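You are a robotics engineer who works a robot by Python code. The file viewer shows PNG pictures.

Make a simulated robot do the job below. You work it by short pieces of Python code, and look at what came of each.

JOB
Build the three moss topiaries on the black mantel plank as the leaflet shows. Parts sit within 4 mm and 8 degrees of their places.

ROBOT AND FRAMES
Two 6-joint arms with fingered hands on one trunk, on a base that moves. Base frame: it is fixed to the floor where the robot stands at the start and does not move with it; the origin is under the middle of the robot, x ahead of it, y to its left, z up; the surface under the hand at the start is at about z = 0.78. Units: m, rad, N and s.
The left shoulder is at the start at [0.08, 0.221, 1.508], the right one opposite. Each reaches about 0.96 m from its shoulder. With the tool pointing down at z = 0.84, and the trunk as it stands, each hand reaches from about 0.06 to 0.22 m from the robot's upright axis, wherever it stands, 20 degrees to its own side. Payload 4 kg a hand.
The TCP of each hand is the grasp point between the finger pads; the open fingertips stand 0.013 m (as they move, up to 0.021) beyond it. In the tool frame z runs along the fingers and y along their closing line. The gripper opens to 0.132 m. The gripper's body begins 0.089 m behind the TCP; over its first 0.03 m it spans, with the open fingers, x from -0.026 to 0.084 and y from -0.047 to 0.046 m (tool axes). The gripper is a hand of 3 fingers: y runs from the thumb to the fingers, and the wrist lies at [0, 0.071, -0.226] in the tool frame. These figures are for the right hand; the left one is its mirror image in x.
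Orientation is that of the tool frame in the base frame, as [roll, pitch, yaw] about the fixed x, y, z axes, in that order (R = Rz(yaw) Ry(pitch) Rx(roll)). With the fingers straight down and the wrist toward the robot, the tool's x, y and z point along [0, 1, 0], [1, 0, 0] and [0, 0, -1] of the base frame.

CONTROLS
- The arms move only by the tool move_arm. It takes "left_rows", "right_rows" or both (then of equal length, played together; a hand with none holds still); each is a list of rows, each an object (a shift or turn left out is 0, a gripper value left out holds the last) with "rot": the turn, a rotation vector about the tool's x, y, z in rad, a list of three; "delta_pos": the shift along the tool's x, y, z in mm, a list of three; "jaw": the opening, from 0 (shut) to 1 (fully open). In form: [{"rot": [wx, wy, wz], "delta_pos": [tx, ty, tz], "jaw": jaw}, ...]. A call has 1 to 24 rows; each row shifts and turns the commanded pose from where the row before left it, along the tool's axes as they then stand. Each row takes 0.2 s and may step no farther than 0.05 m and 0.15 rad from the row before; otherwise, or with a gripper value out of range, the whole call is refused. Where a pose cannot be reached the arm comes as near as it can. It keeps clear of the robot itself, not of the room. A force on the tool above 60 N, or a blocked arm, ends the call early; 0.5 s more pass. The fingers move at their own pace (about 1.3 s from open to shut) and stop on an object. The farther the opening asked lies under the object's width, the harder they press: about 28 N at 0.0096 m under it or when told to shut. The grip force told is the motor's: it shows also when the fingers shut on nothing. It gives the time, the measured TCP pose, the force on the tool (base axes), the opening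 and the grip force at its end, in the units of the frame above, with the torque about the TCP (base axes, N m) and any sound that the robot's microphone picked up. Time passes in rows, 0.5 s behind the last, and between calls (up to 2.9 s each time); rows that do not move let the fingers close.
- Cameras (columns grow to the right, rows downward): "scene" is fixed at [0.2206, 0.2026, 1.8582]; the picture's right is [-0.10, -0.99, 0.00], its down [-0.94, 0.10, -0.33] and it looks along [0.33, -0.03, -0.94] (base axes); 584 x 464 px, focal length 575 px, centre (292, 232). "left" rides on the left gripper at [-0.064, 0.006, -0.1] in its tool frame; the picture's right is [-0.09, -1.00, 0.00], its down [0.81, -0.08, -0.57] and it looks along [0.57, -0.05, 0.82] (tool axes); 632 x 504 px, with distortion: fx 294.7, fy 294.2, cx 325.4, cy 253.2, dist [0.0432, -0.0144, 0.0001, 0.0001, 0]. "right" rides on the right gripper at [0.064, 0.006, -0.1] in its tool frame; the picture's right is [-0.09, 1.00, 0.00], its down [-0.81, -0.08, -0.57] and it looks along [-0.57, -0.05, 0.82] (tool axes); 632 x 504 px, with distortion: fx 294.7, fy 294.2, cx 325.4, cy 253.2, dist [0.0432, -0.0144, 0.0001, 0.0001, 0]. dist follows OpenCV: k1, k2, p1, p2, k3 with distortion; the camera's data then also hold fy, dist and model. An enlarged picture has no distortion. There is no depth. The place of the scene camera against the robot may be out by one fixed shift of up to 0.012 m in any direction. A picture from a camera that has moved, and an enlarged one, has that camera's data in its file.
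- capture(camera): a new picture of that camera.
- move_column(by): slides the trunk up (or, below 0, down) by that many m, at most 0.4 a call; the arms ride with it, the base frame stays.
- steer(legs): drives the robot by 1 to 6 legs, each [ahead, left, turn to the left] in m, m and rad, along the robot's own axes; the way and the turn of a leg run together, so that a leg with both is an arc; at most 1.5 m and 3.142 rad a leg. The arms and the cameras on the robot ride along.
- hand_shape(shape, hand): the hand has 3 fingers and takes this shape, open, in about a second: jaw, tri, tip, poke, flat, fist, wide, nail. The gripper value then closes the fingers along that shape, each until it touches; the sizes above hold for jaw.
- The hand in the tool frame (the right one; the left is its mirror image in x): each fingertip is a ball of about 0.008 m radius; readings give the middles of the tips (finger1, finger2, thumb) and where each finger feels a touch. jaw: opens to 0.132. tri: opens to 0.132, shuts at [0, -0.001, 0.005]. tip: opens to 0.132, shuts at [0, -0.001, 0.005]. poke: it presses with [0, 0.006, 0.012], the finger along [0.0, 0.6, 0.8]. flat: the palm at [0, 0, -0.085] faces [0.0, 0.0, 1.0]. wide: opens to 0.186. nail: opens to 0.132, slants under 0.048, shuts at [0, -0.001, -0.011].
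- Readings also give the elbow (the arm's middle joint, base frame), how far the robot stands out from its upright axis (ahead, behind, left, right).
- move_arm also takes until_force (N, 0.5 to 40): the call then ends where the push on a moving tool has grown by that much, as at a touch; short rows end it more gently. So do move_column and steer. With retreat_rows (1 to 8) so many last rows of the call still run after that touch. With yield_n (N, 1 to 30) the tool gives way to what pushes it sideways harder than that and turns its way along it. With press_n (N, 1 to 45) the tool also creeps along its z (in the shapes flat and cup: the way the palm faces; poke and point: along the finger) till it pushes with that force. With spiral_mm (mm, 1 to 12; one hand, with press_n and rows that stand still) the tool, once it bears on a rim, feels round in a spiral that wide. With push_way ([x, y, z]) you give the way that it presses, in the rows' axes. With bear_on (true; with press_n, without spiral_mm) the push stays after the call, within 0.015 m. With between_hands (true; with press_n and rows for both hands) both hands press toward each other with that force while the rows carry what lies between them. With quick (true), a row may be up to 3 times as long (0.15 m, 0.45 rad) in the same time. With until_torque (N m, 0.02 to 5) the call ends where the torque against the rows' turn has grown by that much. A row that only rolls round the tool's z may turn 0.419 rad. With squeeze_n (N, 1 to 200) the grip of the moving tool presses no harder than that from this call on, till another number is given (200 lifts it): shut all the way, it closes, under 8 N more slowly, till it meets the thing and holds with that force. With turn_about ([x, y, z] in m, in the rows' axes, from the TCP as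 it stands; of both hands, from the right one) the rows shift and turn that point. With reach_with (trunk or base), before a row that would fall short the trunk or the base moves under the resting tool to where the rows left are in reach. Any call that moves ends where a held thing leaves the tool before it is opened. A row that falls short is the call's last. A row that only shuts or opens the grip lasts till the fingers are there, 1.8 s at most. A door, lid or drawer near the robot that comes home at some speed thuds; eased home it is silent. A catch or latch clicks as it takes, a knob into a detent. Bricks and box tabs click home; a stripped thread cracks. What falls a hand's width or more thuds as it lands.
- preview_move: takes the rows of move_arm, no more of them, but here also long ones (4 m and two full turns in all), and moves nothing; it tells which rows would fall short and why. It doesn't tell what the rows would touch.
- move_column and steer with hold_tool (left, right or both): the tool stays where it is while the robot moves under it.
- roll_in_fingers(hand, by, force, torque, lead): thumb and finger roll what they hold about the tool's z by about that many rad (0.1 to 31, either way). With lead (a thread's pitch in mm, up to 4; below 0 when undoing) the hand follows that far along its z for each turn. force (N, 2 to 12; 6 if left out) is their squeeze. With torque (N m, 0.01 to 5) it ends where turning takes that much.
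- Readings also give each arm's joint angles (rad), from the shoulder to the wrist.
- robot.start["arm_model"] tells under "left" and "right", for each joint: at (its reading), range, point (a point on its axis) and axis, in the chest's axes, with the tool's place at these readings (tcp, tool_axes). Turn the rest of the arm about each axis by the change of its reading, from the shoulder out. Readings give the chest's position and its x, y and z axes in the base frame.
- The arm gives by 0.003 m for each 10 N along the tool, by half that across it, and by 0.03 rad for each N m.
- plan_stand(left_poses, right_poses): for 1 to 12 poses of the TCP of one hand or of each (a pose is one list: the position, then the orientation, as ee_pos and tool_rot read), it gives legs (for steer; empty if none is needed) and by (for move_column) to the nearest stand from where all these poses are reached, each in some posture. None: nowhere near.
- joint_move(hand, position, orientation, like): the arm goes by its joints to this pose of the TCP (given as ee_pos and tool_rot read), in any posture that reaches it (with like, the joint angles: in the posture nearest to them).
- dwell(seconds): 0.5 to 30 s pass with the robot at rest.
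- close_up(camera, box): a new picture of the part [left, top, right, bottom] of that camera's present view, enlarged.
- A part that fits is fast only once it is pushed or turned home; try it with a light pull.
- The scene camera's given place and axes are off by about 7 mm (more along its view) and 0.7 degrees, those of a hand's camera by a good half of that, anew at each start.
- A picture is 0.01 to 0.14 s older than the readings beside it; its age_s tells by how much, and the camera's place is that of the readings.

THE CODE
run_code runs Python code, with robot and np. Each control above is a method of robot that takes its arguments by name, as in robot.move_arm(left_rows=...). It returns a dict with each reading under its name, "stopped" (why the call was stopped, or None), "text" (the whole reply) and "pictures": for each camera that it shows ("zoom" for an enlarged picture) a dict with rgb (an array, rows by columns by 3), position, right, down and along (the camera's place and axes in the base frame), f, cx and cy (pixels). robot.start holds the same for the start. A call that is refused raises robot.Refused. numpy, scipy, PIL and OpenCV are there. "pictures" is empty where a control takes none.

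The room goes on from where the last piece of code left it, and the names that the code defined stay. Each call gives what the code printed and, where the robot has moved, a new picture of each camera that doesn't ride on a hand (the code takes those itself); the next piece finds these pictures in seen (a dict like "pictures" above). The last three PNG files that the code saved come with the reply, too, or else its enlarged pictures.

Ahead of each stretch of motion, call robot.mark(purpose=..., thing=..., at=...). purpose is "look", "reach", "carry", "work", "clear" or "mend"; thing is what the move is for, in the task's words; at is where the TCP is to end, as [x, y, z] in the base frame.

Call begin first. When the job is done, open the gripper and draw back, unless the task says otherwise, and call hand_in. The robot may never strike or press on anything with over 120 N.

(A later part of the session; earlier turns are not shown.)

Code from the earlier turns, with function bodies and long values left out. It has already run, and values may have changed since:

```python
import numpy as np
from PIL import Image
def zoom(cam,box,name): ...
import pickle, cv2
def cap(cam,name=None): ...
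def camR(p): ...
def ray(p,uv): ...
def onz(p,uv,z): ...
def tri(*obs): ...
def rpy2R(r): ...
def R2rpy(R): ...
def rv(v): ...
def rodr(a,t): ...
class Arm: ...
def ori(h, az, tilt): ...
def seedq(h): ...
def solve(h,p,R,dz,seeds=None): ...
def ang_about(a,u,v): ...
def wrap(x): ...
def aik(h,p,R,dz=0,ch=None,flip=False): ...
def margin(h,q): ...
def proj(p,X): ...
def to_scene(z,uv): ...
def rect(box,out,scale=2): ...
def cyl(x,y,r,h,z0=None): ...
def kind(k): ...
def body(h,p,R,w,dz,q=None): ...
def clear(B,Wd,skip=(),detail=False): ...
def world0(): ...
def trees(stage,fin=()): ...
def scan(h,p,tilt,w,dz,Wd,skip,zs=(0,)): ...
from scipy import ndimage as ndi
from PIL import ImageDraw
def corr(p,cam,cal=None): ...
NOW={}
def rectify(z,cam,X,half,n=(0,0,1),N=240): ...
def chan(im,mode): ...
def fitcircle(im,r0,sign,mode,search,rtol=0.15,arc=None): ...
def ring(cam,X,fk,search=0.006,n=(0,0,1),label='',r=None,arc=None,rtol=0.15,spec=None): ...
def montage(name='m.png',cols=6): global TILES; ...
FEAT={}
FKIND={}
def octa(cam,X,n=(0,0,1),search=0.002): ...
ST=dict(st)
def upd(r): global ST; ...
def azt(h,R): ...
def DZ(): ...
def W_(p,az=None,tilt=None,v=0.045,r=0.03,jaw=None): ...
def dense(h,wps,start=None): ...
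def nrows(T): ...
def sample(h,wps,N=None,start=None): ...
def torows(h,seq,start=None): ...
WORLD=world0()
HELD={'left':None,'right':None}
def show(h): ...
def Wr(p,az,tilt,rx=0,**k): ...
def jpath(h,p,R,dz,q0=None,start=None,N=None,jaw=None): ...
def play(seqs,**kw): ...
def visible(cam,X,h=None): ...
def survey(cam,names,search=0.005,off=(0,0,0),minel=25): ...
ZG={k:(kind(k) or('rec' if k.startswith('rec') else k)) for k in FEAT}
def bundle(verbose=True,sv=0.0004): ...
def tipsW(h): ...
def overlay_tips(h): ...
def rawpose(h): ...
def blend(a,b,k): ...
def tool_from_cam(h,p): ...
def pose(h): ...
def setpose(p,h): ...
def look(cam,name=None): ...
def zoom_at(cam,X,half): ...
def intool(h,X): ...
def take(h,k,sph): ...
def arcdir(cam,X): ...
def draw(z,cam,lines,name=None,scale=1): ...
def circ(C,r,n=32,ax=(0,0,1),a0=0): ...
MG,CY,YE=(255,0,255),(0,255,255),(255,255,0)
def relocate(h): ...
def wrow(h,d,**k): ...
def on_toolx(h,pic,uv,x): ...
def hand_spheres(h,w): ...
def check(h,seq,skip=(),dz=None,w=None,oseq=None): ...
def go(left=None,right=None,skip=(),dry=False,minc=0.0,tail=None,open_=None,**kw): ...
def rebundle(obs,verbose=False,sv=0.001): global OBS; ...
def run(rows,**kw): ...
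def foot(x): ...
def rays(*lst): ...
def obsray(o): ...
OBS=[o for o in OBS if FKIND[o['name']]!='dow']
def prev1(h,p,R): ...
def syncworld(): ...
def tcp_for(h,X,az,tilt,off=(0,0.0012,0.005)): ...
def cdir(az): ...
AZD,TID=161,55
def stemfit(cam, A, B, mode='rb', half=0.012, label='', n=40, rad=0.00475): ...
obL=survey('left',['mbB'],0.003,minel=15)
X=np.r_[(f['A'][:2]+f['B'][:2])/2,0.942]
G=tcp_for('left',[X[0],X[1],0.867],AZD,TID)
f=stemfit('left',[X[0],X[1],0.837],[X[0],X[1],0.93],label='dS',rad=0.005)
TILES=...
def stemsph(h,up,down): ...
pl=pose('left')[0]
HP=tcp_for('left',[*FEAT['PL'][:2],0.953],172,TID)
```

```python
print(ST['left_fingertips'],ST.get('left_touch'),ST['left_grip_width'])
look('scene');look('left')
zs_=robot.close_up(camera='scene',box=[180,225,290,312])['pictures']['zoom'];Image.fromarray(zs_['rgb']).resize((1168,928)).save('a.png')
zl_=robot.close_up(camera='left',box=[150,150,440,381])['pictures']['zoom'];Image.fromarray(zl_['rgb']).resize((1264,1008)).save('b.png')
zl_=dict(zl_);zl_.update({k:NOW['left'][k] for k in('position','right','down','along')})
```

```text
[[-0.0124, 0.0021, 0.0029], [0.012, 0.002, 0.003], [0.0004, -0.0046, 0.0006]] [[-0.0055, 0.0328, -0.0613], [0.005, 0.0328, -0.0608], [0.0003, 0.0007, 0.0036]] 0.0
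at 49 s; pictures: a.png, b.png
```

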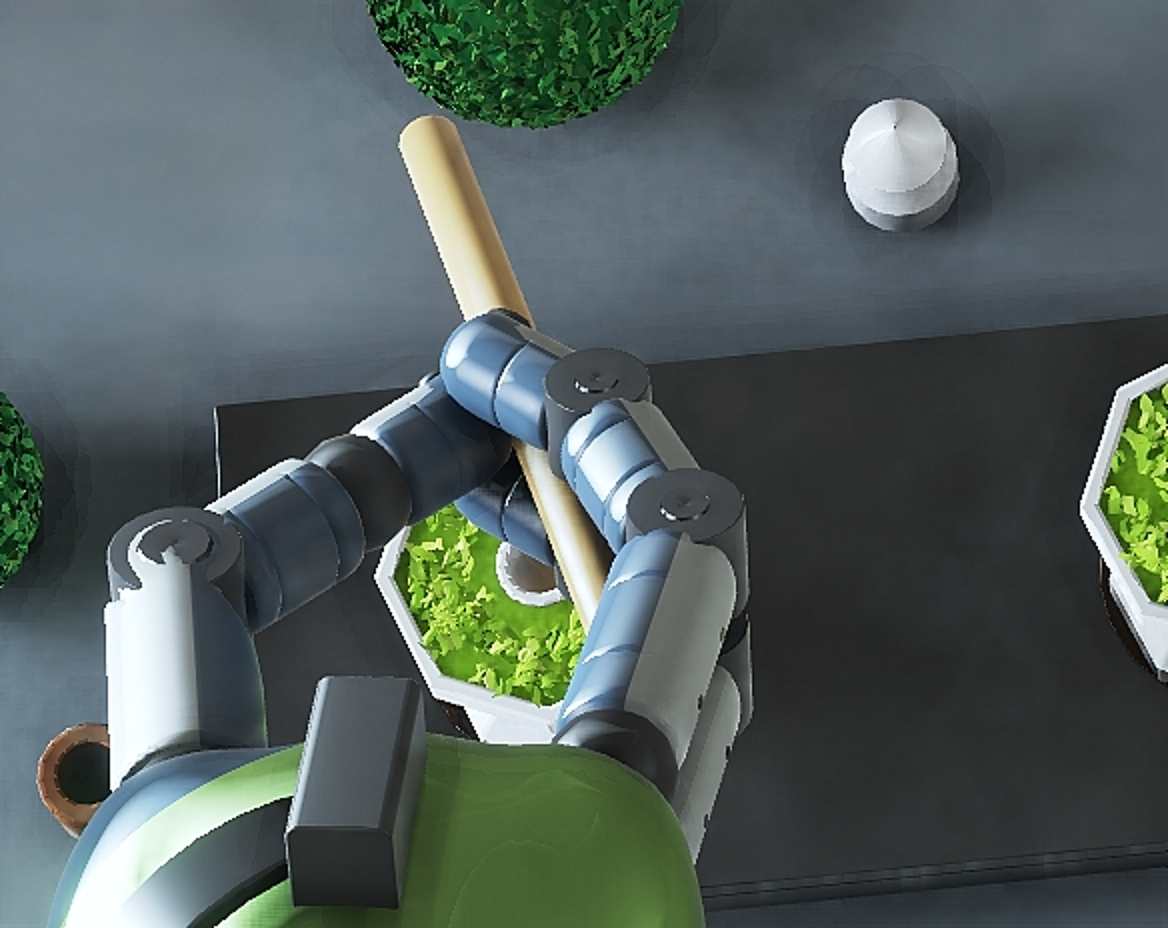

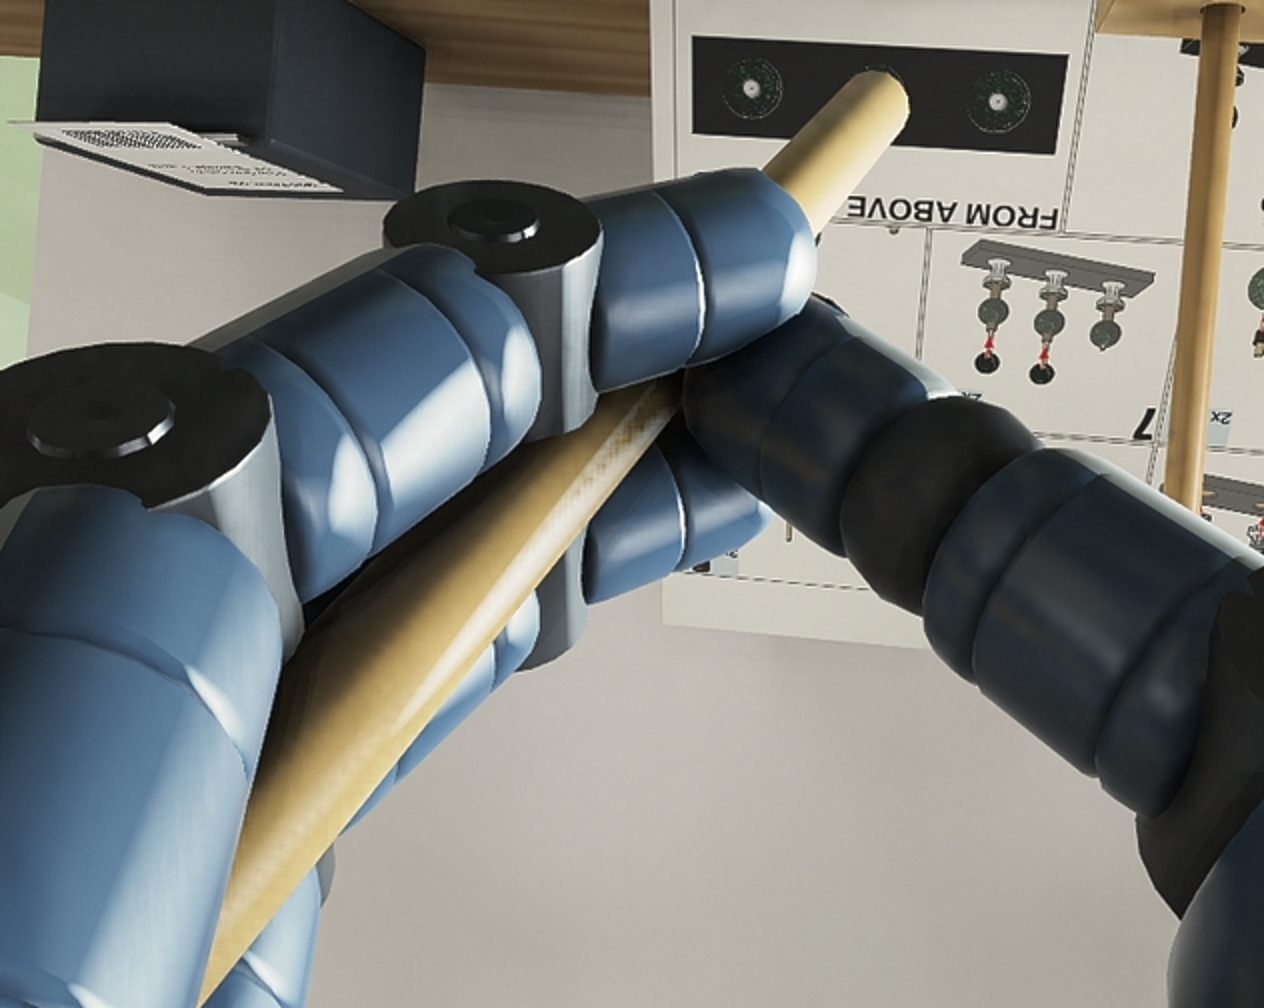

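```python
p,R=pose('left')
zs_c=corr(zs_,'scene');zl_c=corr(zl_,'left')
E,e=rays(ray(zs_c,(428/2,134/2)),ray(zl_c,(883/2,98/2)));print('end',intool('left',E),e)
T=lambda v:p+R@np.array(v)/1000
ax0=np.array([0,-0.35,0.937]);E_t=intool('left',E)
fs=[stemfit('scene',T(E_t-ax0*3),T(E_t-ax0*42),rad=0.005,half=0.009),stemfit('left',T(E_t-ax0*5),T(E_t-ax0*36),rad=0.005,half=0.009),
    stemfit('scene',T(E_t-ax0*80),T(E_t-ax0*105),rad=0.005,half=0.009),stemfit('left',T(E_t-ax0*78),T(E_t-ax0*100),rad=0.005,half=0.012)]
for f in fs:print(intool('left',f['A']),intool('left',f['B']),f['r'])
montage('a.png')
L=[(np.array([T(E_t-ax0*t) for t in range(0,146,5)]),MG)]+[(np.array([T(np.array(x)*1000) for x in ST['left_fingertips']]),CY),(np.array([T(np.array(x)*1000) for x in ST['left_touch']]),YE)]
Image.fromarray(np.hstack([draw(zs_,'scene',L,scale=1.3)[:600],draw(zl_,'left',L,scale=1.3)[:600]])).save('b.png')
```

```text
end [ -0.4324 -17.5219  77.7438] [1.11, 1.11]
[ -0.244  -15.7648  75.197 ] [-0.3263 -2.4235 38.5386] 0.004929505218301778
[  0.0546 -16.4622  72.801 ] [ 0.1728 -5.7796 43.6914] 0.004934037931319737
[-0.5505 10.0346  2.6181] [ -0.5959  18.6141 -20.8705] 0.004344664384130606
[0.1369 8.9712 4.3564] [  0.2403  16.5247 -16.3123] 0.0052656769884049
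at 49 s; pictures: a.png, b.png
```

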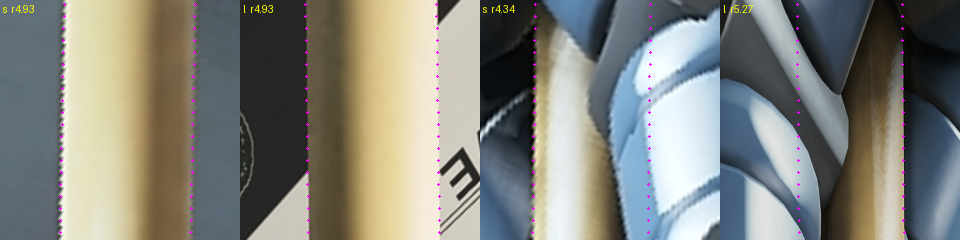

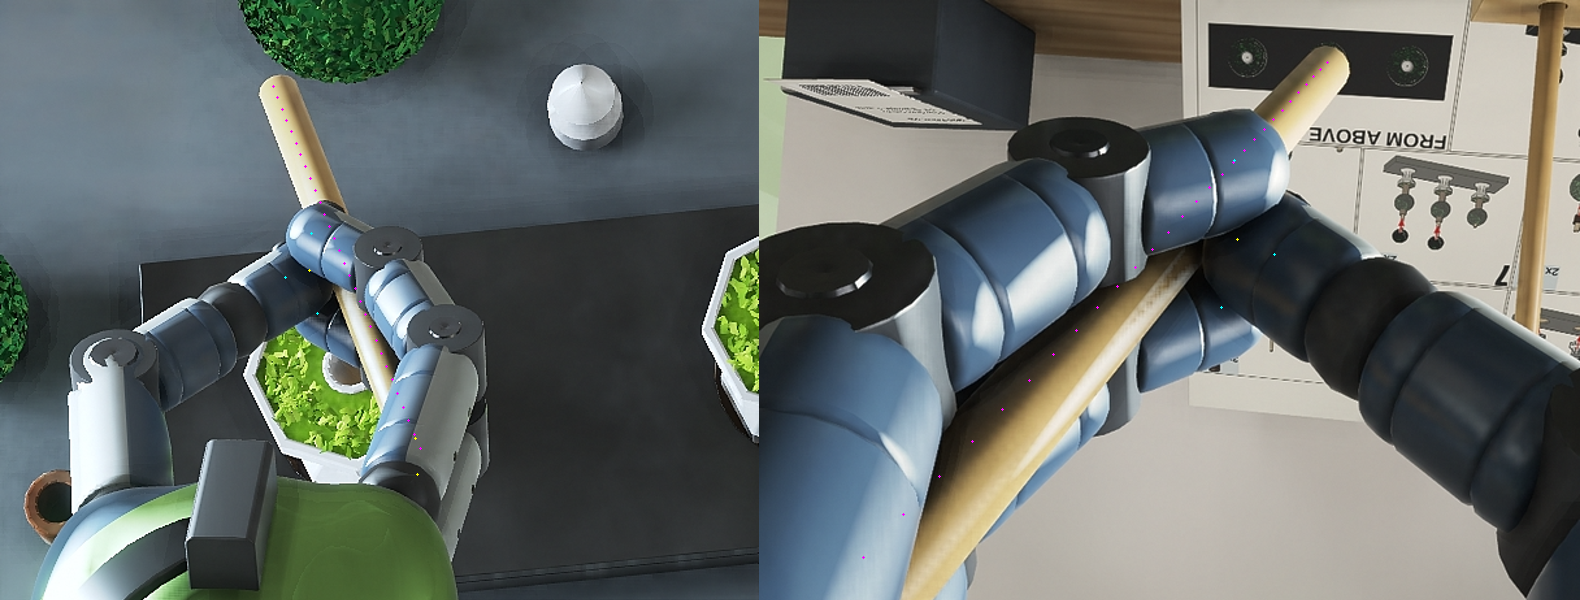

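```python
AXT=np.array([0,-np.sin(np.radians(20.1)),np.cos(np.radians(20.1))]);ET=np.array([0,-0.0182,0.0775])
HELD['left']=np.array([(*(ET-AXT*t),0.005) for t in np.linspace(0.005,0.14,12)])
Rg=ori('left',150,0)@rv([np.radians(-20.1),0,0]);print(Rg@AXT)
HP=np.r_[FEAT['PL'][:2],0.873]-Rg@ET
robot.mark(purpose='mend',thing='short stem',at=list(HP))
go(left=[Wr(HP+[0,0,0.012],153,5,-18.5,r=0.01),Wr(HP,150,0,-20.1)])
look('left','l1');print(ST['left_fingertips'],ST.get('left_touch'))
p,R=pose('left');E=p+R@ET;print(E,R@AXT)
draw(zoom_at('left',E-[0,0,0.003],0.018),'left',[(circ(E,0.004,16),MG),(circ(E+[0,0,0.002],0.005,16),CY),(circ(FEAT['PL'],0.0075,24),YE)],'b.png',1.6);
```

```text
[ 0. -0. -1.]
  left: 12 rows, joint margin (0.28, 11), max dq 0.24, clearance (0.009, 'TL', 48, 11), other arm 0.313
  left p [0.5064 0.2865 0.9522] az 150.0 tilt -0.0 side 20.1 F [0.3, -0.3, -1.1] w 0.0 gf 9.2 dz -0.050
    innov mm [-1.5 -0.3  0.7]
[[-0.0124, 0.0021, 0.0029], [0.012, 0.002, 0.003], [0.0004, -0.0046, 0.0006]] [[-0.0049, 0.0329, -0.061], [0.0053, 0.0328, -0.0614], None]
[0.5013 0.2779 0.873 ] [-0.0003 -0.0005 -1.    ]
at 51 s; pictures: scene, l1.png, b.png
```

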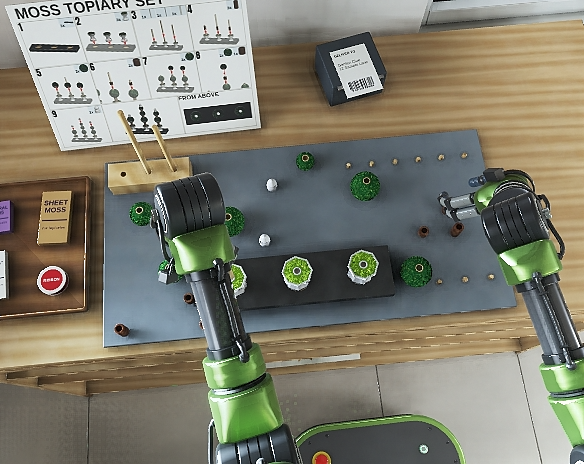

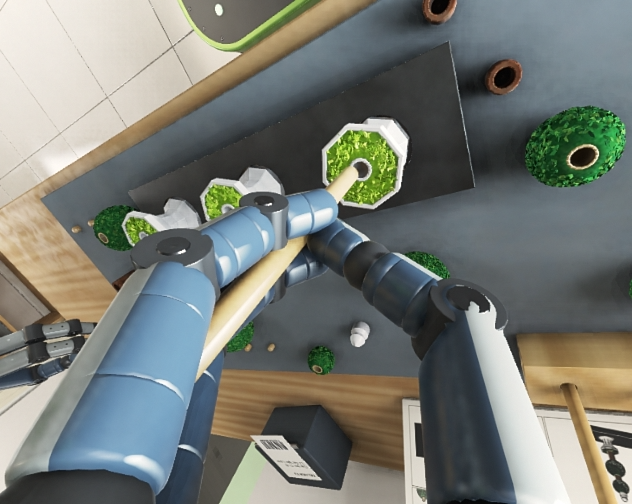

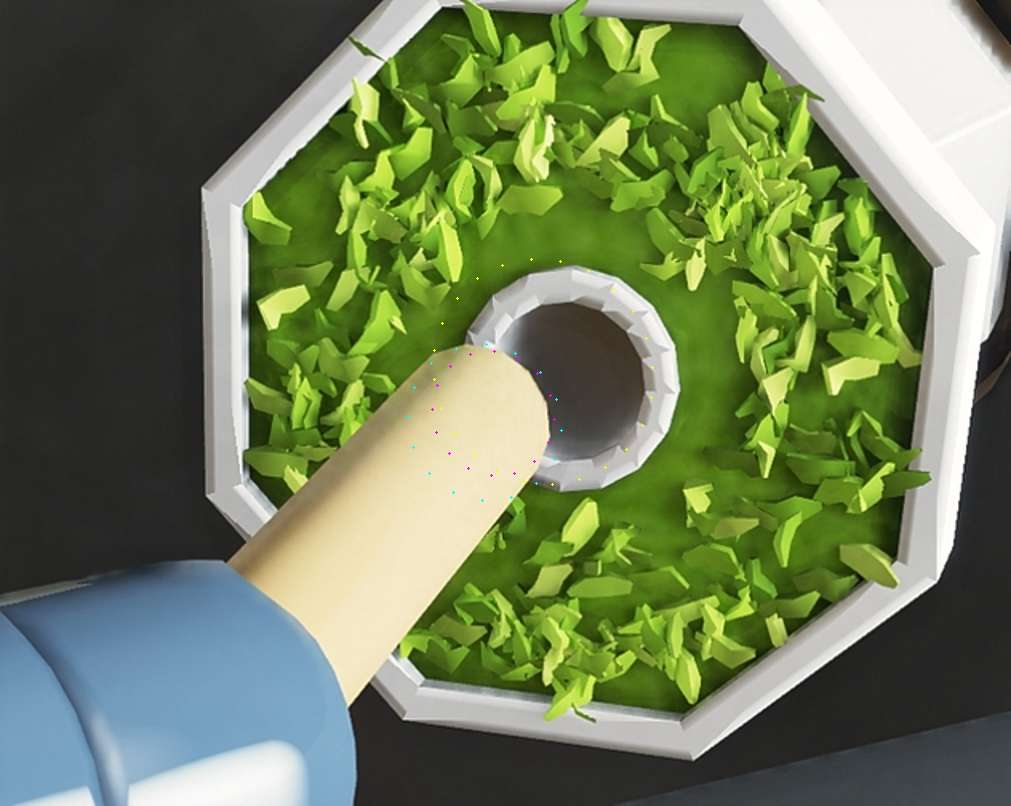

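```python
obL=survey('left',['PL','PM','mbA','ssA','ssB','sb'],0.004,minel=20);montage('a.png')
for o in obL:
    if o['name']=='PL':o['q']=0.8
rebundle(obL,True)
p,R=pose('left');f=stemfit('left',p+R@(ET-AXT*0.004),p+R@(ET-AXT*0.036),rad=0.005,half=0.009);TILES=[];print(intool('left',f['A']),intool('left',f['B']),(ET-AXT*0.004)*1000,(ET-AXT*0.036)*1000)
E=p+R@ET;print('end to hole',(FEAT['PL']-E)*1000,FEAT['PL'])
draw(zoom_at('left',E-[0,0,0.003],0.018),'left',[(circ(E,0.0037,16),MG),(circ(E+[0,0,0.0025],0.005,16),CY),(circ(FEAT['PL'],0.0075,24),YE)],'b.png',1.6)
Bl,_=body('left',p-[0,0,0.022],R,0.0,DZ())
for ti in(80,88):
  for az in(200,210,220,230,240):
    s=''
    for z_ in(0.895,0.886):
        G=tcp_for('right',[*FEAT['PL'][:2],z_],az,ti);B,q=body('right',G,ori('right',az,ti),0.03,DZ())
        if q is None:s+=' none';continue
        D=np.linalg.norm(B[:,None,:3]-Bl[None,:,:3],axis=2)-B[:,None,3]-Bl[None,:,3]
        s+=' %s %s %.3f'%(np.round(q,2),clear(B,WORLD,(),True),D.min())
    print(ti,az,s,prev1('right',G,ori('right',az,ti))[:120])
```

```text
left PL [0.5028 0.2798 0.8628] d [0.979  1.5745] r 7.42 q 0.68
  left PM [0.5023 0.1613 0.8628] d [1.3545 2.6298] r 8.07 q 0.39
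  left mbA [0.5439 0.3951 0.8298] d [1.0722 0.878 ] r 7.12 q 1.00
  left ssA [0.4893 0.366  0.8066] d [1.1494 0.9117] r 5.59 q 0.83
  left sb [0.745  0.1152 0.818 ] d [0.3435 1.2625] r 7.15 q 0.94
scene rot mrad [ 1.3 -2.3 11.7] shift mm [ 8.78 -9.31  0.35] sd [2.1 1.8 1.2 2.1 2.3 1.6]
left rot mrad [-3.2  2.3 -2.9] shift mm [1.31 0.16 2.49] sd [1.  1.3 1.3 0.7 0.8 0.9]
right rot mrad [-5.   3.2  7.9] shift mm [ 4.25 -1.8  -1.82] sd [1.5 1.6 1.5 0.5 0.7 0.8]
z {'P': (0.8613, 1.2), 'lb': (0.8417, 0.9), 'mb': (0.8295, 0.9), 'pot': (0.848, 0.9), 'rec': (0.8101, 1.0), 'sb': (0.8177, 0.9), 'sl': (0.8233, 0.9), 'ss': (0.8062, 0.9)}
rad {'ball': 7.16, 'pot': 7.48, 'slv': 5.57, 'rec': 25.14, 'dow': 3.67}
rms mm 0.07 worst [(('scene', 0), 'recR', 0.26), (('right', 6), 'recR', 0.21), (('left', 13), 'lbB', 0.2), (('left', 20), 'sb', 0.16)] rad rms 0.003
view shifts {('left', 20): [-0.4, 0.0, -0.3], ('left', 24): [0.4, 0.3, 0.2], ('left', 28): [-0.8, -0.6, 0.3]}
  relocate left [-0.5  0.1  0.4 -0.8 -0.6  0.3]
[ -0.3783 -16.255   73.9523] [-0.2868 -5.3959 43.8508] [  0.     -16.8254  73.7436] [ 0.     -5.8283 43.6926]
end to hole [  1.7134   1.2264 -12.0627] [0.5022 0.2784 0.8613]
80 200  none none right hand would fall short: row 8 (row 8: the arm is stretched; short by 0.027 m and 0.052 rad; the last pose is in rea
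80 210  [-1.17  0.47  0.57 -1.56 -1.32  0.4 ] (0.0112, 'TL', 0) 0.007 [-1.17  0.53  0.44 -1.58 -1.32  0.47] (0.0022, 'TL', 0) 0.014 every row is in reach
80 220  [-1.11  0.33  0.81 -1.64 -1.1   0.3 ] (0.0112, 'TL', 0) 0.009 [-1.11  0.35  0.74 -1.66 -1.11  0.35] (0.0022, 'TL', 0) 0.016 every row is in reach
80 230  [-1.03  0.24  0.93 -1.73 -0.87  0.29] (0.0112, 'TL', 0) 0.008 [-1.03  0.26  0.88 -1.76 -0.88  0.34] (0.0022, 'TL', 0) 0.017 every row is in reach
80 240  [-0.94  0.2   1.   -1.87 -0.62  0.34] (0.0112, 'TL', 0) 0.008 [-0.94  0.21  0.94 -1.92 -0.64  0.4 ] (0.0022, 'TL', 0) 0.016 every row is in reach
88 200  none none right hand would fall short: row 8 (row 8: the arm is stretched; short by 0.047 m and 0.105 rad; the last pose is in rea
88 210  none none right hand would fall short: row 8 (row 8: the arm is stretched; short by 0.023 m and 0.052 rad; the last pose is in rea
88 220  [-1.11  0.43  0.53 -1.82 -1.18  0.63] (0.0107, 'TL', 3) 0.009 [-1.11  0.49  0.37 -1.85 -1.21  0.72] (0.0018, 'TL', 3) 0.016 every row is in reach
88 230  [-1.03  0.31  0.73 -1.96 -0.96  0.62] (0.0107, 'TL', 3) 0.008 [-1.03  0.34  0.64 -1.99 -0.98  0.68] (0.0018, 'TL', 3) 0.016 every row is in reach
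88 240  [-0.94  0.26  0.81 -2.17 -0.74  0.74] (0.0014, 'plank', 29) 0.007 [-0.94  0.28  0.73 -2.21 -0.76  0.79] (-0.0052, 'plank', 29) 0.016 every row is in reach
at 51 s; pictures: scene, a.png, b.png
```

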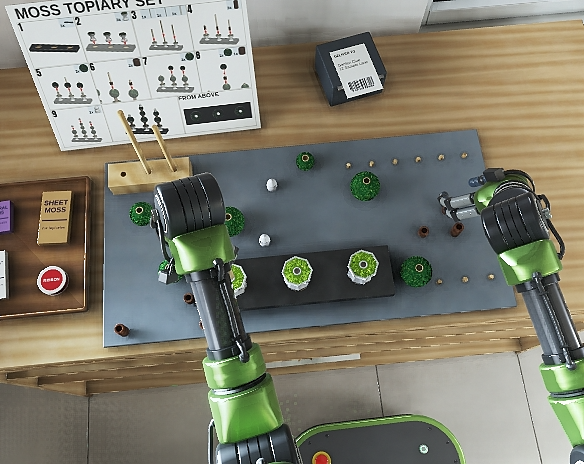

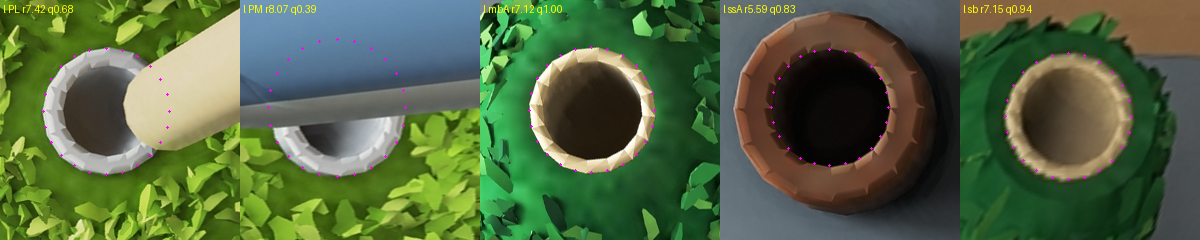

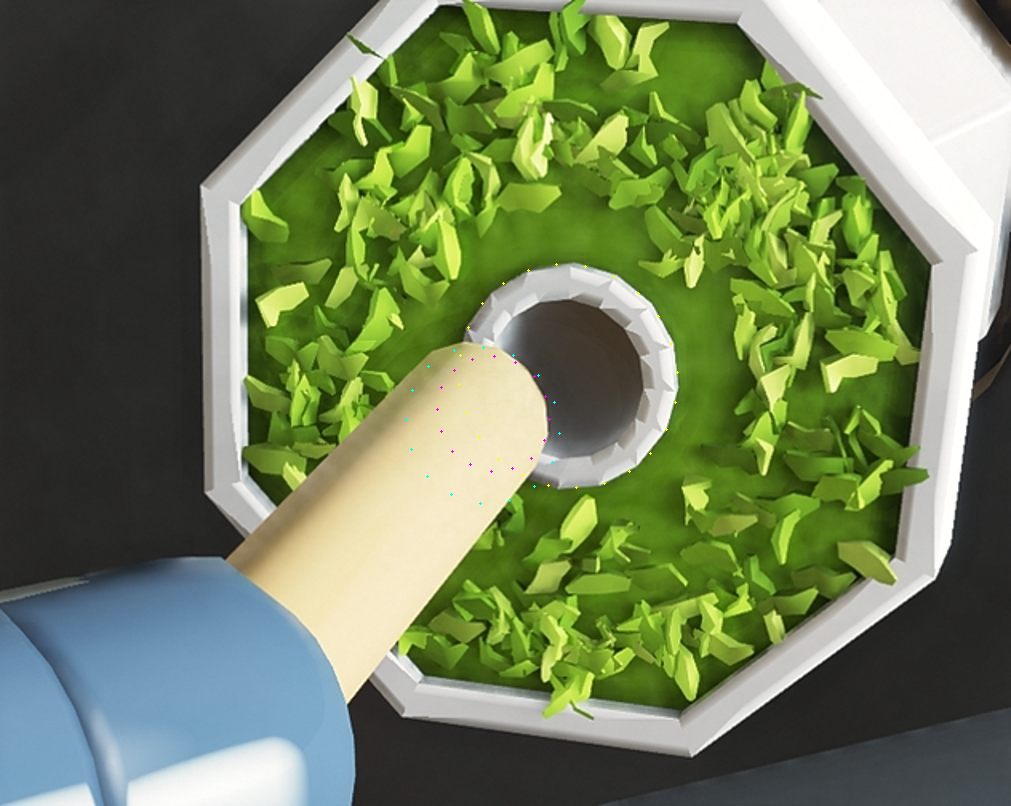

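```python
ET=ET+[-0.00015,0.00065,0.0002]
for t in 'LMR':WORLD['T'+t]=cyl(*FEAT['P'+t][:2],0.028,0.06,0.8015)
AZH,TIH=228,84
G=tcp_for('right',[*FEAT['PL'][:2],0.894],AZH,TIH,off=(0,0.0006,0.0045))
robot.mark(purpose='mend',thing='short stem',at=list(G))
go(right=[W_([0.52,-0.05,0.965],220,55,r=0.06,jaw=0.03),W_(G+cdir(AZH)*0.06+[0,-0.03,0.03],AZH,TIH,r=0.03),W_(G+cdir(AZH)*0.028+[0,0,0.004],AZH,TIH,v=0.025)])
look('right','r1');look('left','l1')
p,R=pose('left');E=p+R@ET
draw(zoom_at('right',E-[0,0,0.004],0.02),'right',[(circ(E,0.0037,16),MG),(circ(E+[0,0,0.0025],0.005,16),CY),(circ(FEAT['PL'],0.0075,24),YE),(circ(FEAT['PL'],0.0278,8,a0=np.radians(44)),YE)],'b.png',1.6);
```

```text
right: 14 rows, joint margin (0.6, 3), max dq 0.26, clearance (0.0179, 'TL', 0, 13), other arm 0.031
  right p [0.4813 0.2537 0.8981] az 228.8 tilt 84.0 side -0.1 F [0.2, 0.9, 0.3] w 0.03 gf 0.1 dz -0.050
    innov mm [ 1.3 -0.8 -1.4]
at 55 s; pictures: scene, r1.png, l1.png, b.png
```

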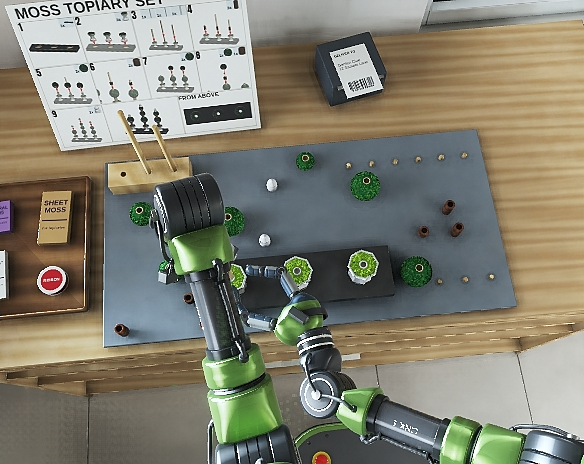

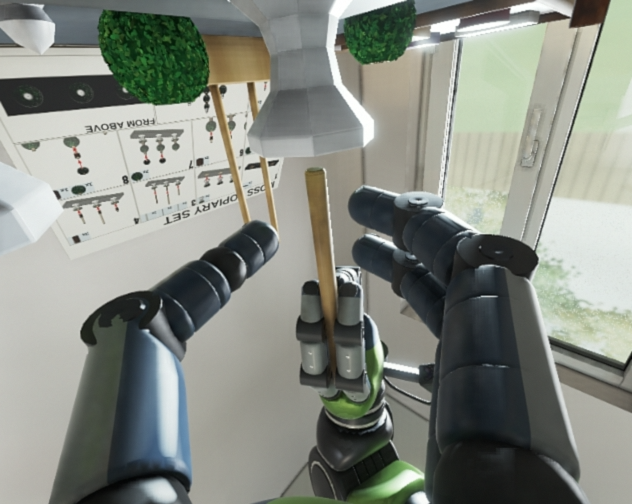

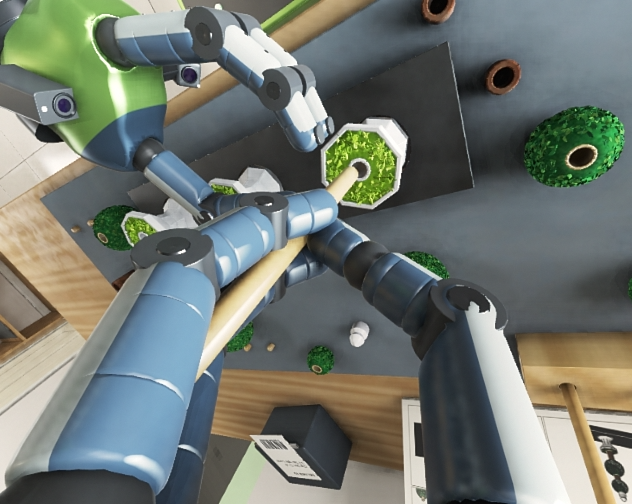

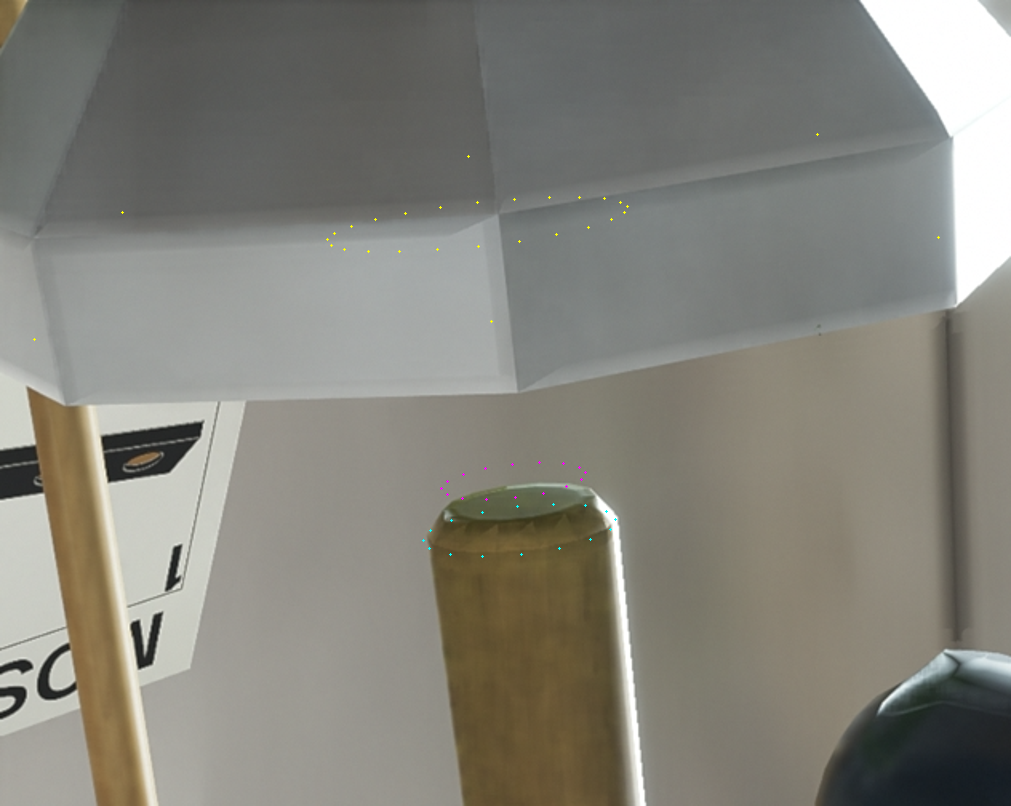

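```python
pr,Rr=pose('right');cl=corr(NOW['left'],'left')
def on_right_y(uv,y=0):
    o,d=ray(cl,uv);o=Rr.T@(o-pr);d=Rr.T@d;return (o+d*(y-o[1])/d[1])*1000
for nm,uv,y in(('box lens',(63,103),0),('box front far',(40,104),0),('box front edge',(76,103),0),('box back',(0,85),0),('cam lens',(190,75),0.006)):print(nm,on_right_y(uv,y))
p,R=pose('left');E=p+R@ET;d=(FEAT['PL']-E)*1000+[-0.25,0.2,0];print(d)
robot.mark(purpose='mend',thing='short stem',at=list(p+[0,0,-0.023]))
r=run({'left':[wrow('left',[d[0],d[1],-3]),wrow('left',[0,0,-4])]+[wrow('left',[0,0,-2.5])]*3+[wrow('left',[0,0,-4.5])]*2},until_force=2.5);show('left')
look('right','r1');look('left');p,R=pose('left');E=p+R@ET;print(E)
draw(zoom_at('left',FEAT['PL'],0.03),'left',[(circ(FEAT['PL'],0.0075,24),YE)],'b.png')
f=stemfit('right',E+[0,0,0.022],E+[0,0,0.062],rad=0.005,half=0.009);print(f['A'],f['B'],f['r'],intool('right',f['A']),intool('right',f['B']));montage('a.png')
```

```text
box lens [ -30.5426    0.     -105.1339]
box front far [ -39.2081    0.     -107.4299]
box front edge [ -25.7513    0.     -103.2393]
box back [ -37.1482    0.     -129.6068]
cam lens [  65.0264    6.     -103.2772]
[  1.9204   1.849  -12.0824]
  left p [0.5073 0.2875 0.9289] az 150.1 tilt 0.0 side 20.2 F [-0.8, 0.3, 0.3] w 0.0 gf 10.1 dz -0.050
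[0.502  0.2786 0.8499]
[0.5019 0.2787 0.8719] [0.5019 0.2787 0.9119] 0.004895395416993565 [22.2099  1.7357 35.0359] [-17.572    1.6523  30.8654]
at 58 s; pictures: scene, r1.png, b.png, a.png
```

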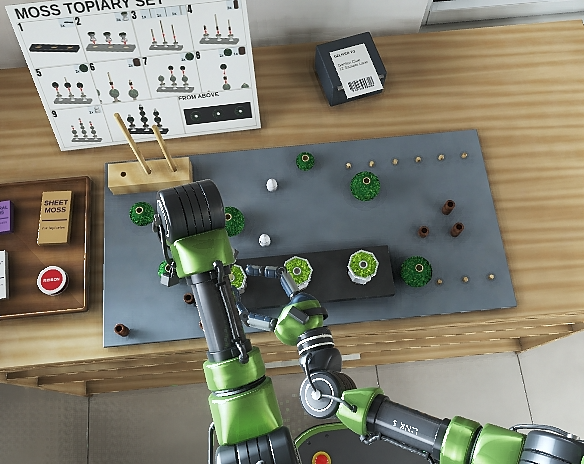

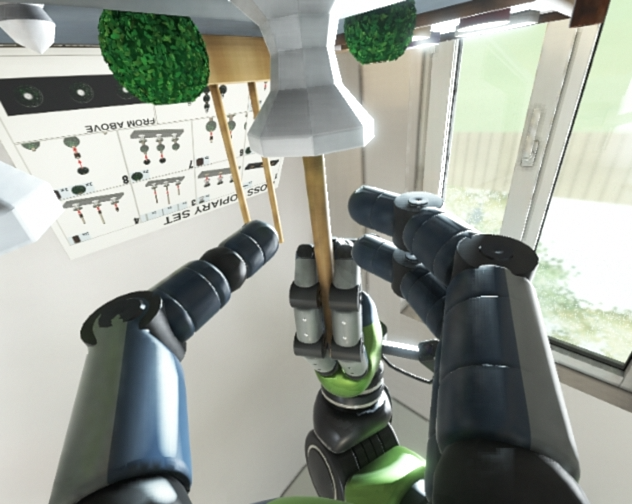

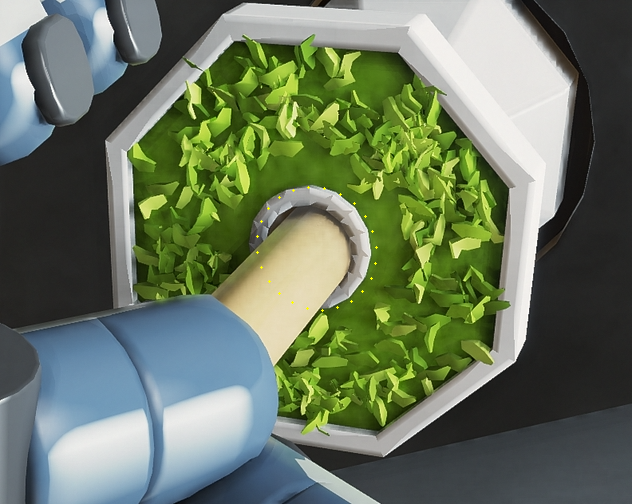

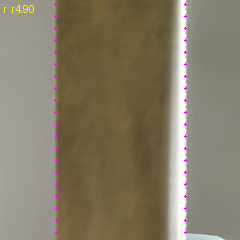

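```python
pr,Rr=pose('right');w=ST['right_grip_width']
nom=np.array([[0.012,w/2+0.008,0.005],[-0.012,w/2+0.008,0.005],[0,-w/2-0.009,0.004]]);print(ST['right_fingertips'])
for X in pr+nom[:2]@Rr.T:
    z=zoom_at('left',X,0.014);c=corr(z,'left');n=c['position']-X
    TILES.append(draw(z,'left',[(circ(X,0.008,36,ax=n/np.linalg.norm(n)),MG)]))
look('scene');X=pr+Rr@nom[2];z=zoom_at('scene',X,0.014);n=z['position']-X
a=draw(z,'scene',[(circ(X,0.008,36,ax=n/np.linalg.norm(n)),MG)]);Image.fromarray(a).save('b.png')
montage('a.png')
```

```text
[[0.0121, 0.0238, 0.0044], [-0.0116, 0.0235, 0.0051], [-0.0001, -0.0237, 0.004]]
at 58 s; pictures: b.png, a.png
```

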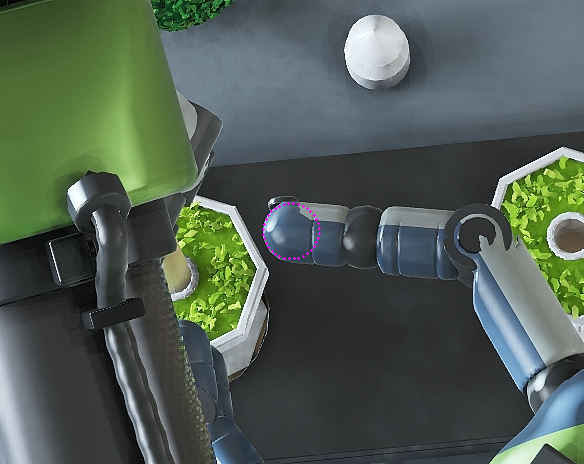

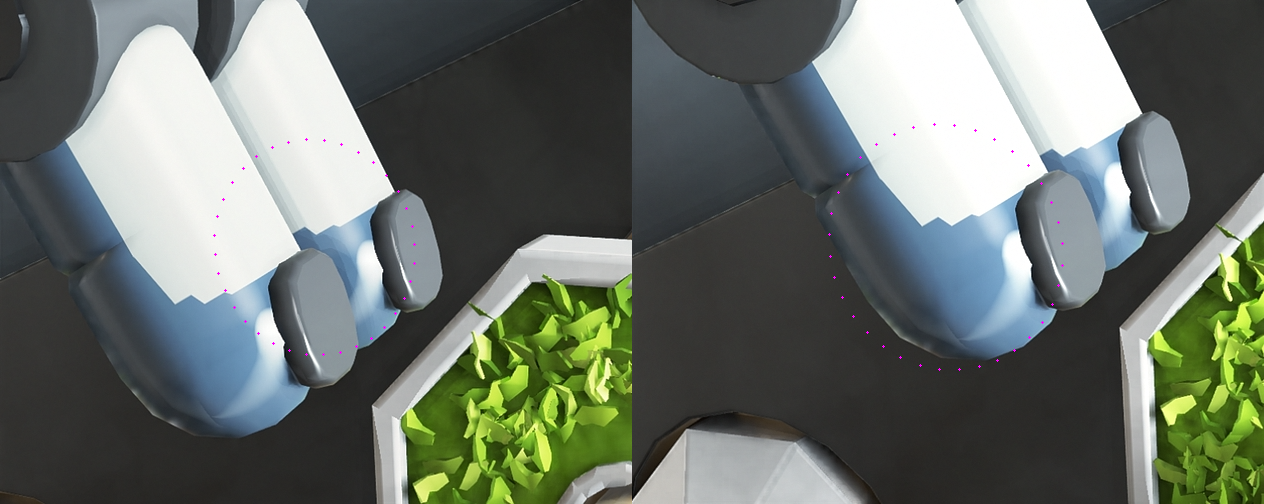

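```python
G=tcp_for('right',[*f['A'][:2],0.8905],228.8,TIH,off=(0,0.0007,0.0042))
robot.mark(purpose='mend',thing='short stem',at=list(G))
go(right=[W_(G,228.8,TIH,v=0.014)],tail=[{'jaw':0}],squeeze_n=25);show('left');print(ST['right_fingertips'],ST.get('right_touch'),ST.get('left_touch'))
look('right','r1');look('left','l1')
```

```text
right: 4 rows, joint margin (0.76, 3), max dq 0.07, clearance (0.009, 'TL', 0, 3), other arm 0.009
  right p [0.4998 0.2753 0.8908] az 228.9 tilt 84.0 side -0.0 F [0.7, 1.7, -0.7] w 0.0064 gf 25.2 dz -0.050
    innov mm [ 0.8  2.3 -1.8]
  left p [0.5073 0.2875 0.9289] az 150.1 tilt 0.0 side 20.2 F [-1.4, -0.6, 0.7] w 0.0 gf 9.5 dz -0.050
[[0.0125, 0.0104, 0.0059], [-0.011, 0.0091, 0.0048], [0.0006, -0.0103, 0.003]] [[0.0122, 0.0051, 0.0031], [-0.0113, 0.004, 0.0025], [-0.0003, -0.0047, 0.0013]] [[-0.0048, 0.0333, -0.061], [0.0049, 0.0333, -0.0597], None]
at 61 s; pictures: scene, r1.png, l1.png
```

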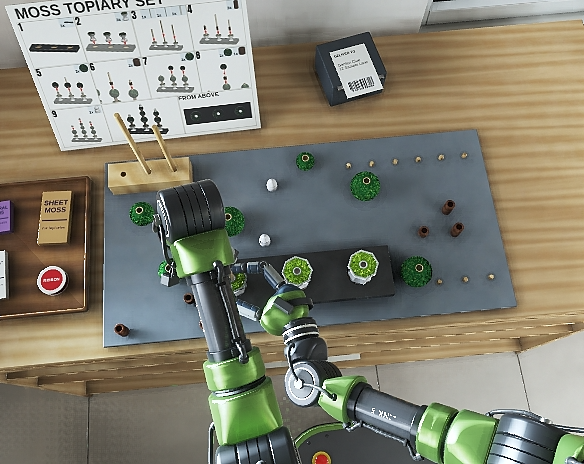

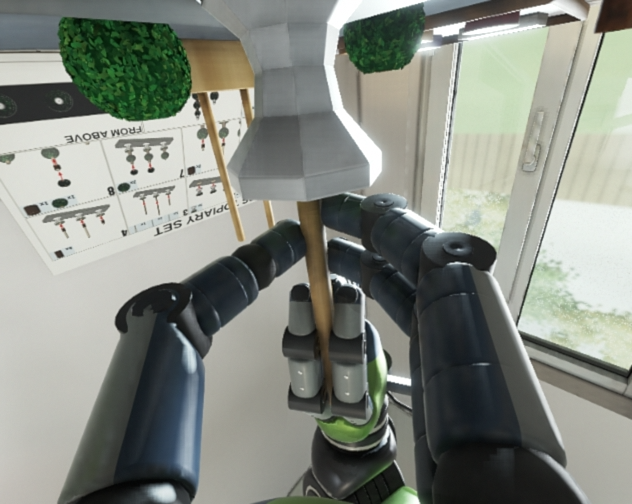

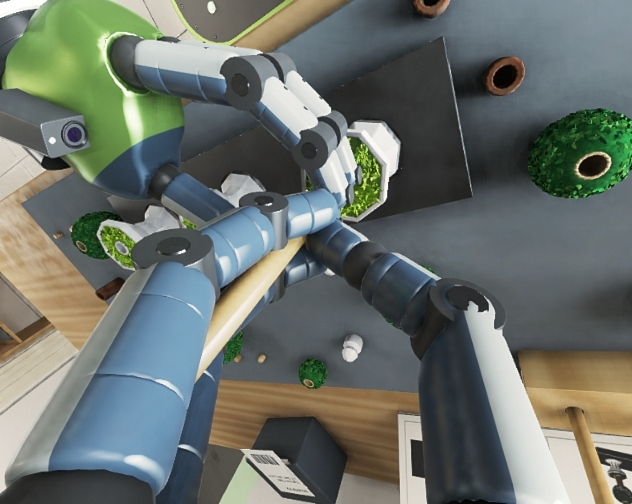

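```python
X=FEAT['PL'];a0=np.radians(44);L=[(circ(X+[0,0,0.001],0.0278,8,a0=a0),MG),(circ(X-[0,0,0.050],0.0236,8,a0=a0),CY),(circ(FEAT['recL'],0.025),YE)]
look('scene');p,R=pose('left');E=p+R@ET;L2=L+[(np.array([E+[0,0,t] for t in np.arange(0,0.14,0.005)]),MG)]
Image.fromarray(np.hstack([draw(zoom_at('left',X-[0,0,0.02],0.04),'left',L2),draw(zoom_at('right',X,0.055),'right',L2)])).save('b.png')
f=stemfit('right',E+[0,0,0.028],E+[0,0,0.062],rad=0.005,half=0.009);print(f['A'],f['B'],f['r'],intool('right',f['A']),intool('right',f['B']));TILES=[]
```

```text
[0.5024 0.2782 0.8779] [0.5023 0.2783 0.9119] 0.004998458084522015 [12.4037  0.0229  5.0664] [-21.4101   0.1278   1.5127]
at 61 s; pictures: b.png
```

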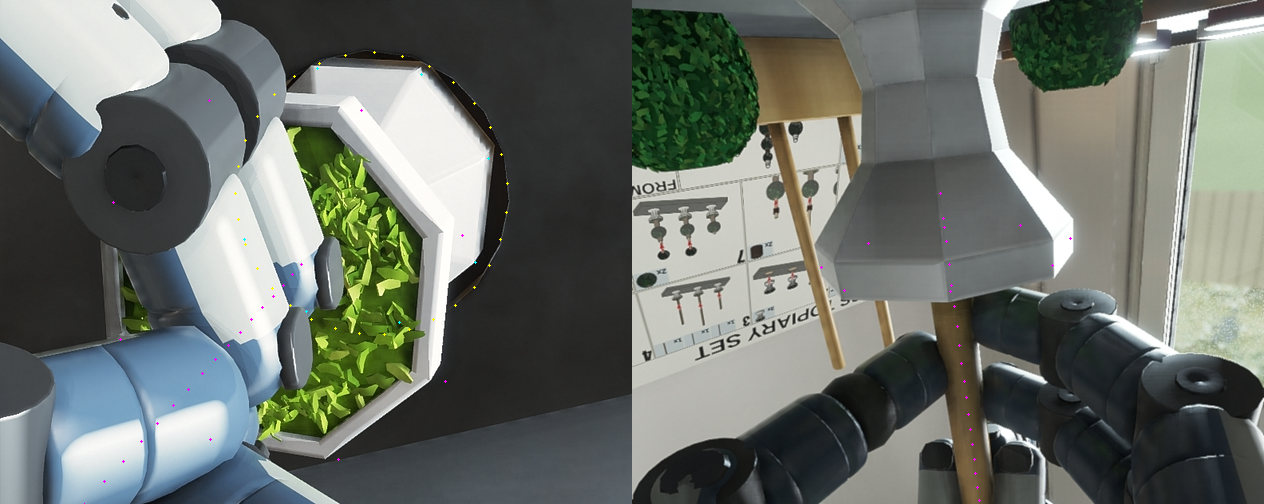

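```python
pl=pose('left')[0];HELD['left']=None
robot.mark(purpose='mend',thing='short stem',at=list(pl+[0,0,0.095]))
go(left=[W_(pl+[0,0,0.095],v=0.012)],minc=-1);show('right');print(ST.get('right_touch'),ST.get('left_touch'))
look('right','r1')
WORLD['DL']=cyl(*FEAT['PL'][:2],0.005,0.144,0.817)
def scan2(h,X,tilt,azs,w,Wd,skip,zs,flip=False):
    for az in azs:
        s=''
        for z_ in zs:
            G=tcp_for(h,[X[0],X[1],z_],az,tilt);R=ori(h,az,tilt);q=aik(h,G,R,DZ(),flip=flip)
            if q is None:s+=' | none';continue
            B,_=body(h,G,R,w,DZ(),q);s+=' | %s %s'%(np.round(q[2:],2),clear(B,Wd,skip,True))
        print(tilt,az,s)
print('camera on top, dM');scan2('left',FEAT['dM'],-82,(350,0,10,20,30),0.026,WORLD,('dM',),(0.885,0.97))
print('camera on top, dL');scan2('left',FEAT['dL'],-82,(340,350,0),0.026,WORLD,('dL',),(0.885,0.97))
for t in 'MR':print('place',t);scan2('left',FEAT['P'+t],-82,(315,330,345,0),0.026,WORLD,(),(0.905,0.965))
print('camera below, dL');scan2('left',FEAT['dL'],82,(135,150,160,170),0.026,WORLD,('dL',),(0.92,1.0))
for t in 'MR':print('place',t);scan2('left',FEAT['P'+t],82,(120,135,150,165),0.026,WORLD,(),(0.94,1.0))
```

```text
left: 10 rows, joint margin (0.09, 9), max dq 0.03, clearance (0.0581, 'TL', 2, 0), other arm 0.014
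  > stopped in row 9 (left hand): the held thing left the tool; the commanded pose is now the measured one
  left p [0.5074 0.2872 1.0011] az 150.1 tilt 0.0 side 20.2 F [0.3, -0.3, -0.3] w 0.0 gf 9.7 dz -0.050
    innov mm [ 0.3 -0.5 -0.1]
  right p [0.5    0.2755 0.8907] az 229.0 tilt 84.0 side -0.0 F [-0.1, -0.3, 0.3] w 0.0065 gf 25.0 dz -0.050
[[0.0122, 0.0049, 0.003], [-0.0106, 0.004, 0.0034], [0.0002, -0.0052, 0.0019]] None
camera on top, dM
-82 350  | none | [ 0.79  1.52 -1.38 -0.2 ] (0.0021, 'dL', 7)
-82 0  | none | [ 0.99  1.55 -1.16 -0.11] (0.0078, 'dL', 7)
-82 10  | [ 0.55  1.85 -0.98 -0.53] (0.0135, 'dL', 4) | [ 1.12  1.58 -0.92 -0.07] (0.0135, 'dL', 4)
-82 20  | [ 0.69  2.01 -0.75 -0.56] (0.0176, 'dL', 4) | [ 1.19  1.61 -0.67 -0.05] (0.0176, 'dL', 4)
-82 30  | [ 0.73  2.29 -0.55 -0.75] (-0.0073, 'DL', 35) | [ 1.21  1.68 -0.41 -0.08] (0.0111, 'DL', 33)
camera on top, dL
-82 340  | none | none
-82 350  | none | [ 0.54  1.51 -1.45 -0.31] (0.0126, 'dM', 5)
-82 0  | none | [ 0.84  1.55 -1.25 -0.17] (0.0075, 'dM', 8)
place M
-82 315  | [ 1.28  1.35 -1.88 -0.28] (0.0236, 'TM', 0) | [ 1.53  1.41 -1.92 -0.09] (0.0293, 'DL', 18)
-82 330  | [ 1.44  1.45 -1.6  -0.23] (0.0236, 'TM', 0) | [ 1.67  1.46 -1.62 -0.06] (0.0406, 'DL', 15)
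-82 345  | [ 1.55  1.58 -1.23 -0.24] (0.0236, 'TM', 0) | [ 1.78  1.52 -1.23 -0.06] (0.0557, 'DL', 15)
-82 0  | [ 1.61  1.82 -0.75 -0.34] (0.0236, 'TM', 0) | [ 1.84  1.64 -0.73 -0.1 ] (0.0717, 'DL', 9)
place R
-82 315  | [ 1.38  1.47 -1.54 -0.22] (0.0236, 'TR', 0) | [ 1.61  1.47 -1.56 -0.04] (0.073, 'DL', 33)
-82 330  | [ 1.5   1.59 -1.17 -0.22] (0.0236, 'TR', 0) | [ 1.73  1.52 -1.18 -0.03] (0.0836, 'TR', 0)
-82 345  | [ 1.56  1.81 -0.72 -0.31] (0.0236, 'TR', 0) | [ 1.79  1.62 -0.7  -0.06] (0.0836, 'TR', 0)
-82 0  | [ 1.56  2.56 -0.28 -0.93] (0.0236, 'TR', 0) | [ 1.79  1.99 -0.17 -0.34] (0.0836, 'TR', 0)
camera below, dL
82 135  | none | [ 0.74  1.72 -0.7   2.76] (0.0266, 'dM', 0)
82 150  | [ 0.55  2.36 -0.52  2.15] (0.0201, 'dM', 0) | [ 1.06  1.65 -0.36  2.93] (0.0225, 'dM', 1)
82 160  | [ 0.77  2.77 -0.32  1.82] (0.0176, 'dM', 3) | [ 1.18  1.55 -0.12  3.06] (0.02, 'dM', 1)
82 170  | [ 0.87 -2.65 -0.3   1.03] (0.0135, 'dM', 3) | [ 1.25 -1.41 -0.14 -0.23] (0.0155, 'dM', 4)
place M
82 120  | [ 1.62  1.66 -0.73  2.84] (0.0077, 'DL', 21) | [ 1.83  1.46 -0.73  3.1 ] (0.0375, 'DL', 21)
82 135  | [ 1.71  1.98 -0.34  2.59] (0.0273, 'DL', 20) | [ 1.92  1.49 -0.31  3.11] (0.0509, 'DL', 20)
82 150  | [ 1.75 -2.18 -0.28  0.57] (0.0385, 'DL', 17) | [ 1.96 -1.58 -0.23 -0.05] (0.0564, 'DL', 17)
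82 165  | [ 1.74 -1.67 -0.82  0.18] (0.0529, 'DL', 17) | [ 1.95 -1.52 -0.82 -0.05] (0.0677, 'DL', 17)
place R
82 120  | [ 1.66  2.   -0.28  2.58] (0.0284, 'TM', 29) | [ 1.87  1.38 -0.26 -3.06] (0.0749, 'TM', 29)
82 135  | [ 1.7  -2.06 -0.29  0.44] (0.0553, 'TM', 29) | [ 1.91 -1.45 -0.25 -0.18] (0.0909, 'TM', 29)
82 150  | [ 1.69 -1.66 -0.79  0.14] (0.0586, 'TR', 1) | [ 1.9  -1.49 -0.79 -0.09] (0.1066, 'TR', 29)
82 165  | [ 1.62 -1.53 -1.25  0.11] (0.0586, 'TR', 1) | [ 1.83 -1.47 -1.26 -0.07] (0.1066, 'TR', 29)
at 63 s; pictures: scene, r1.png
```

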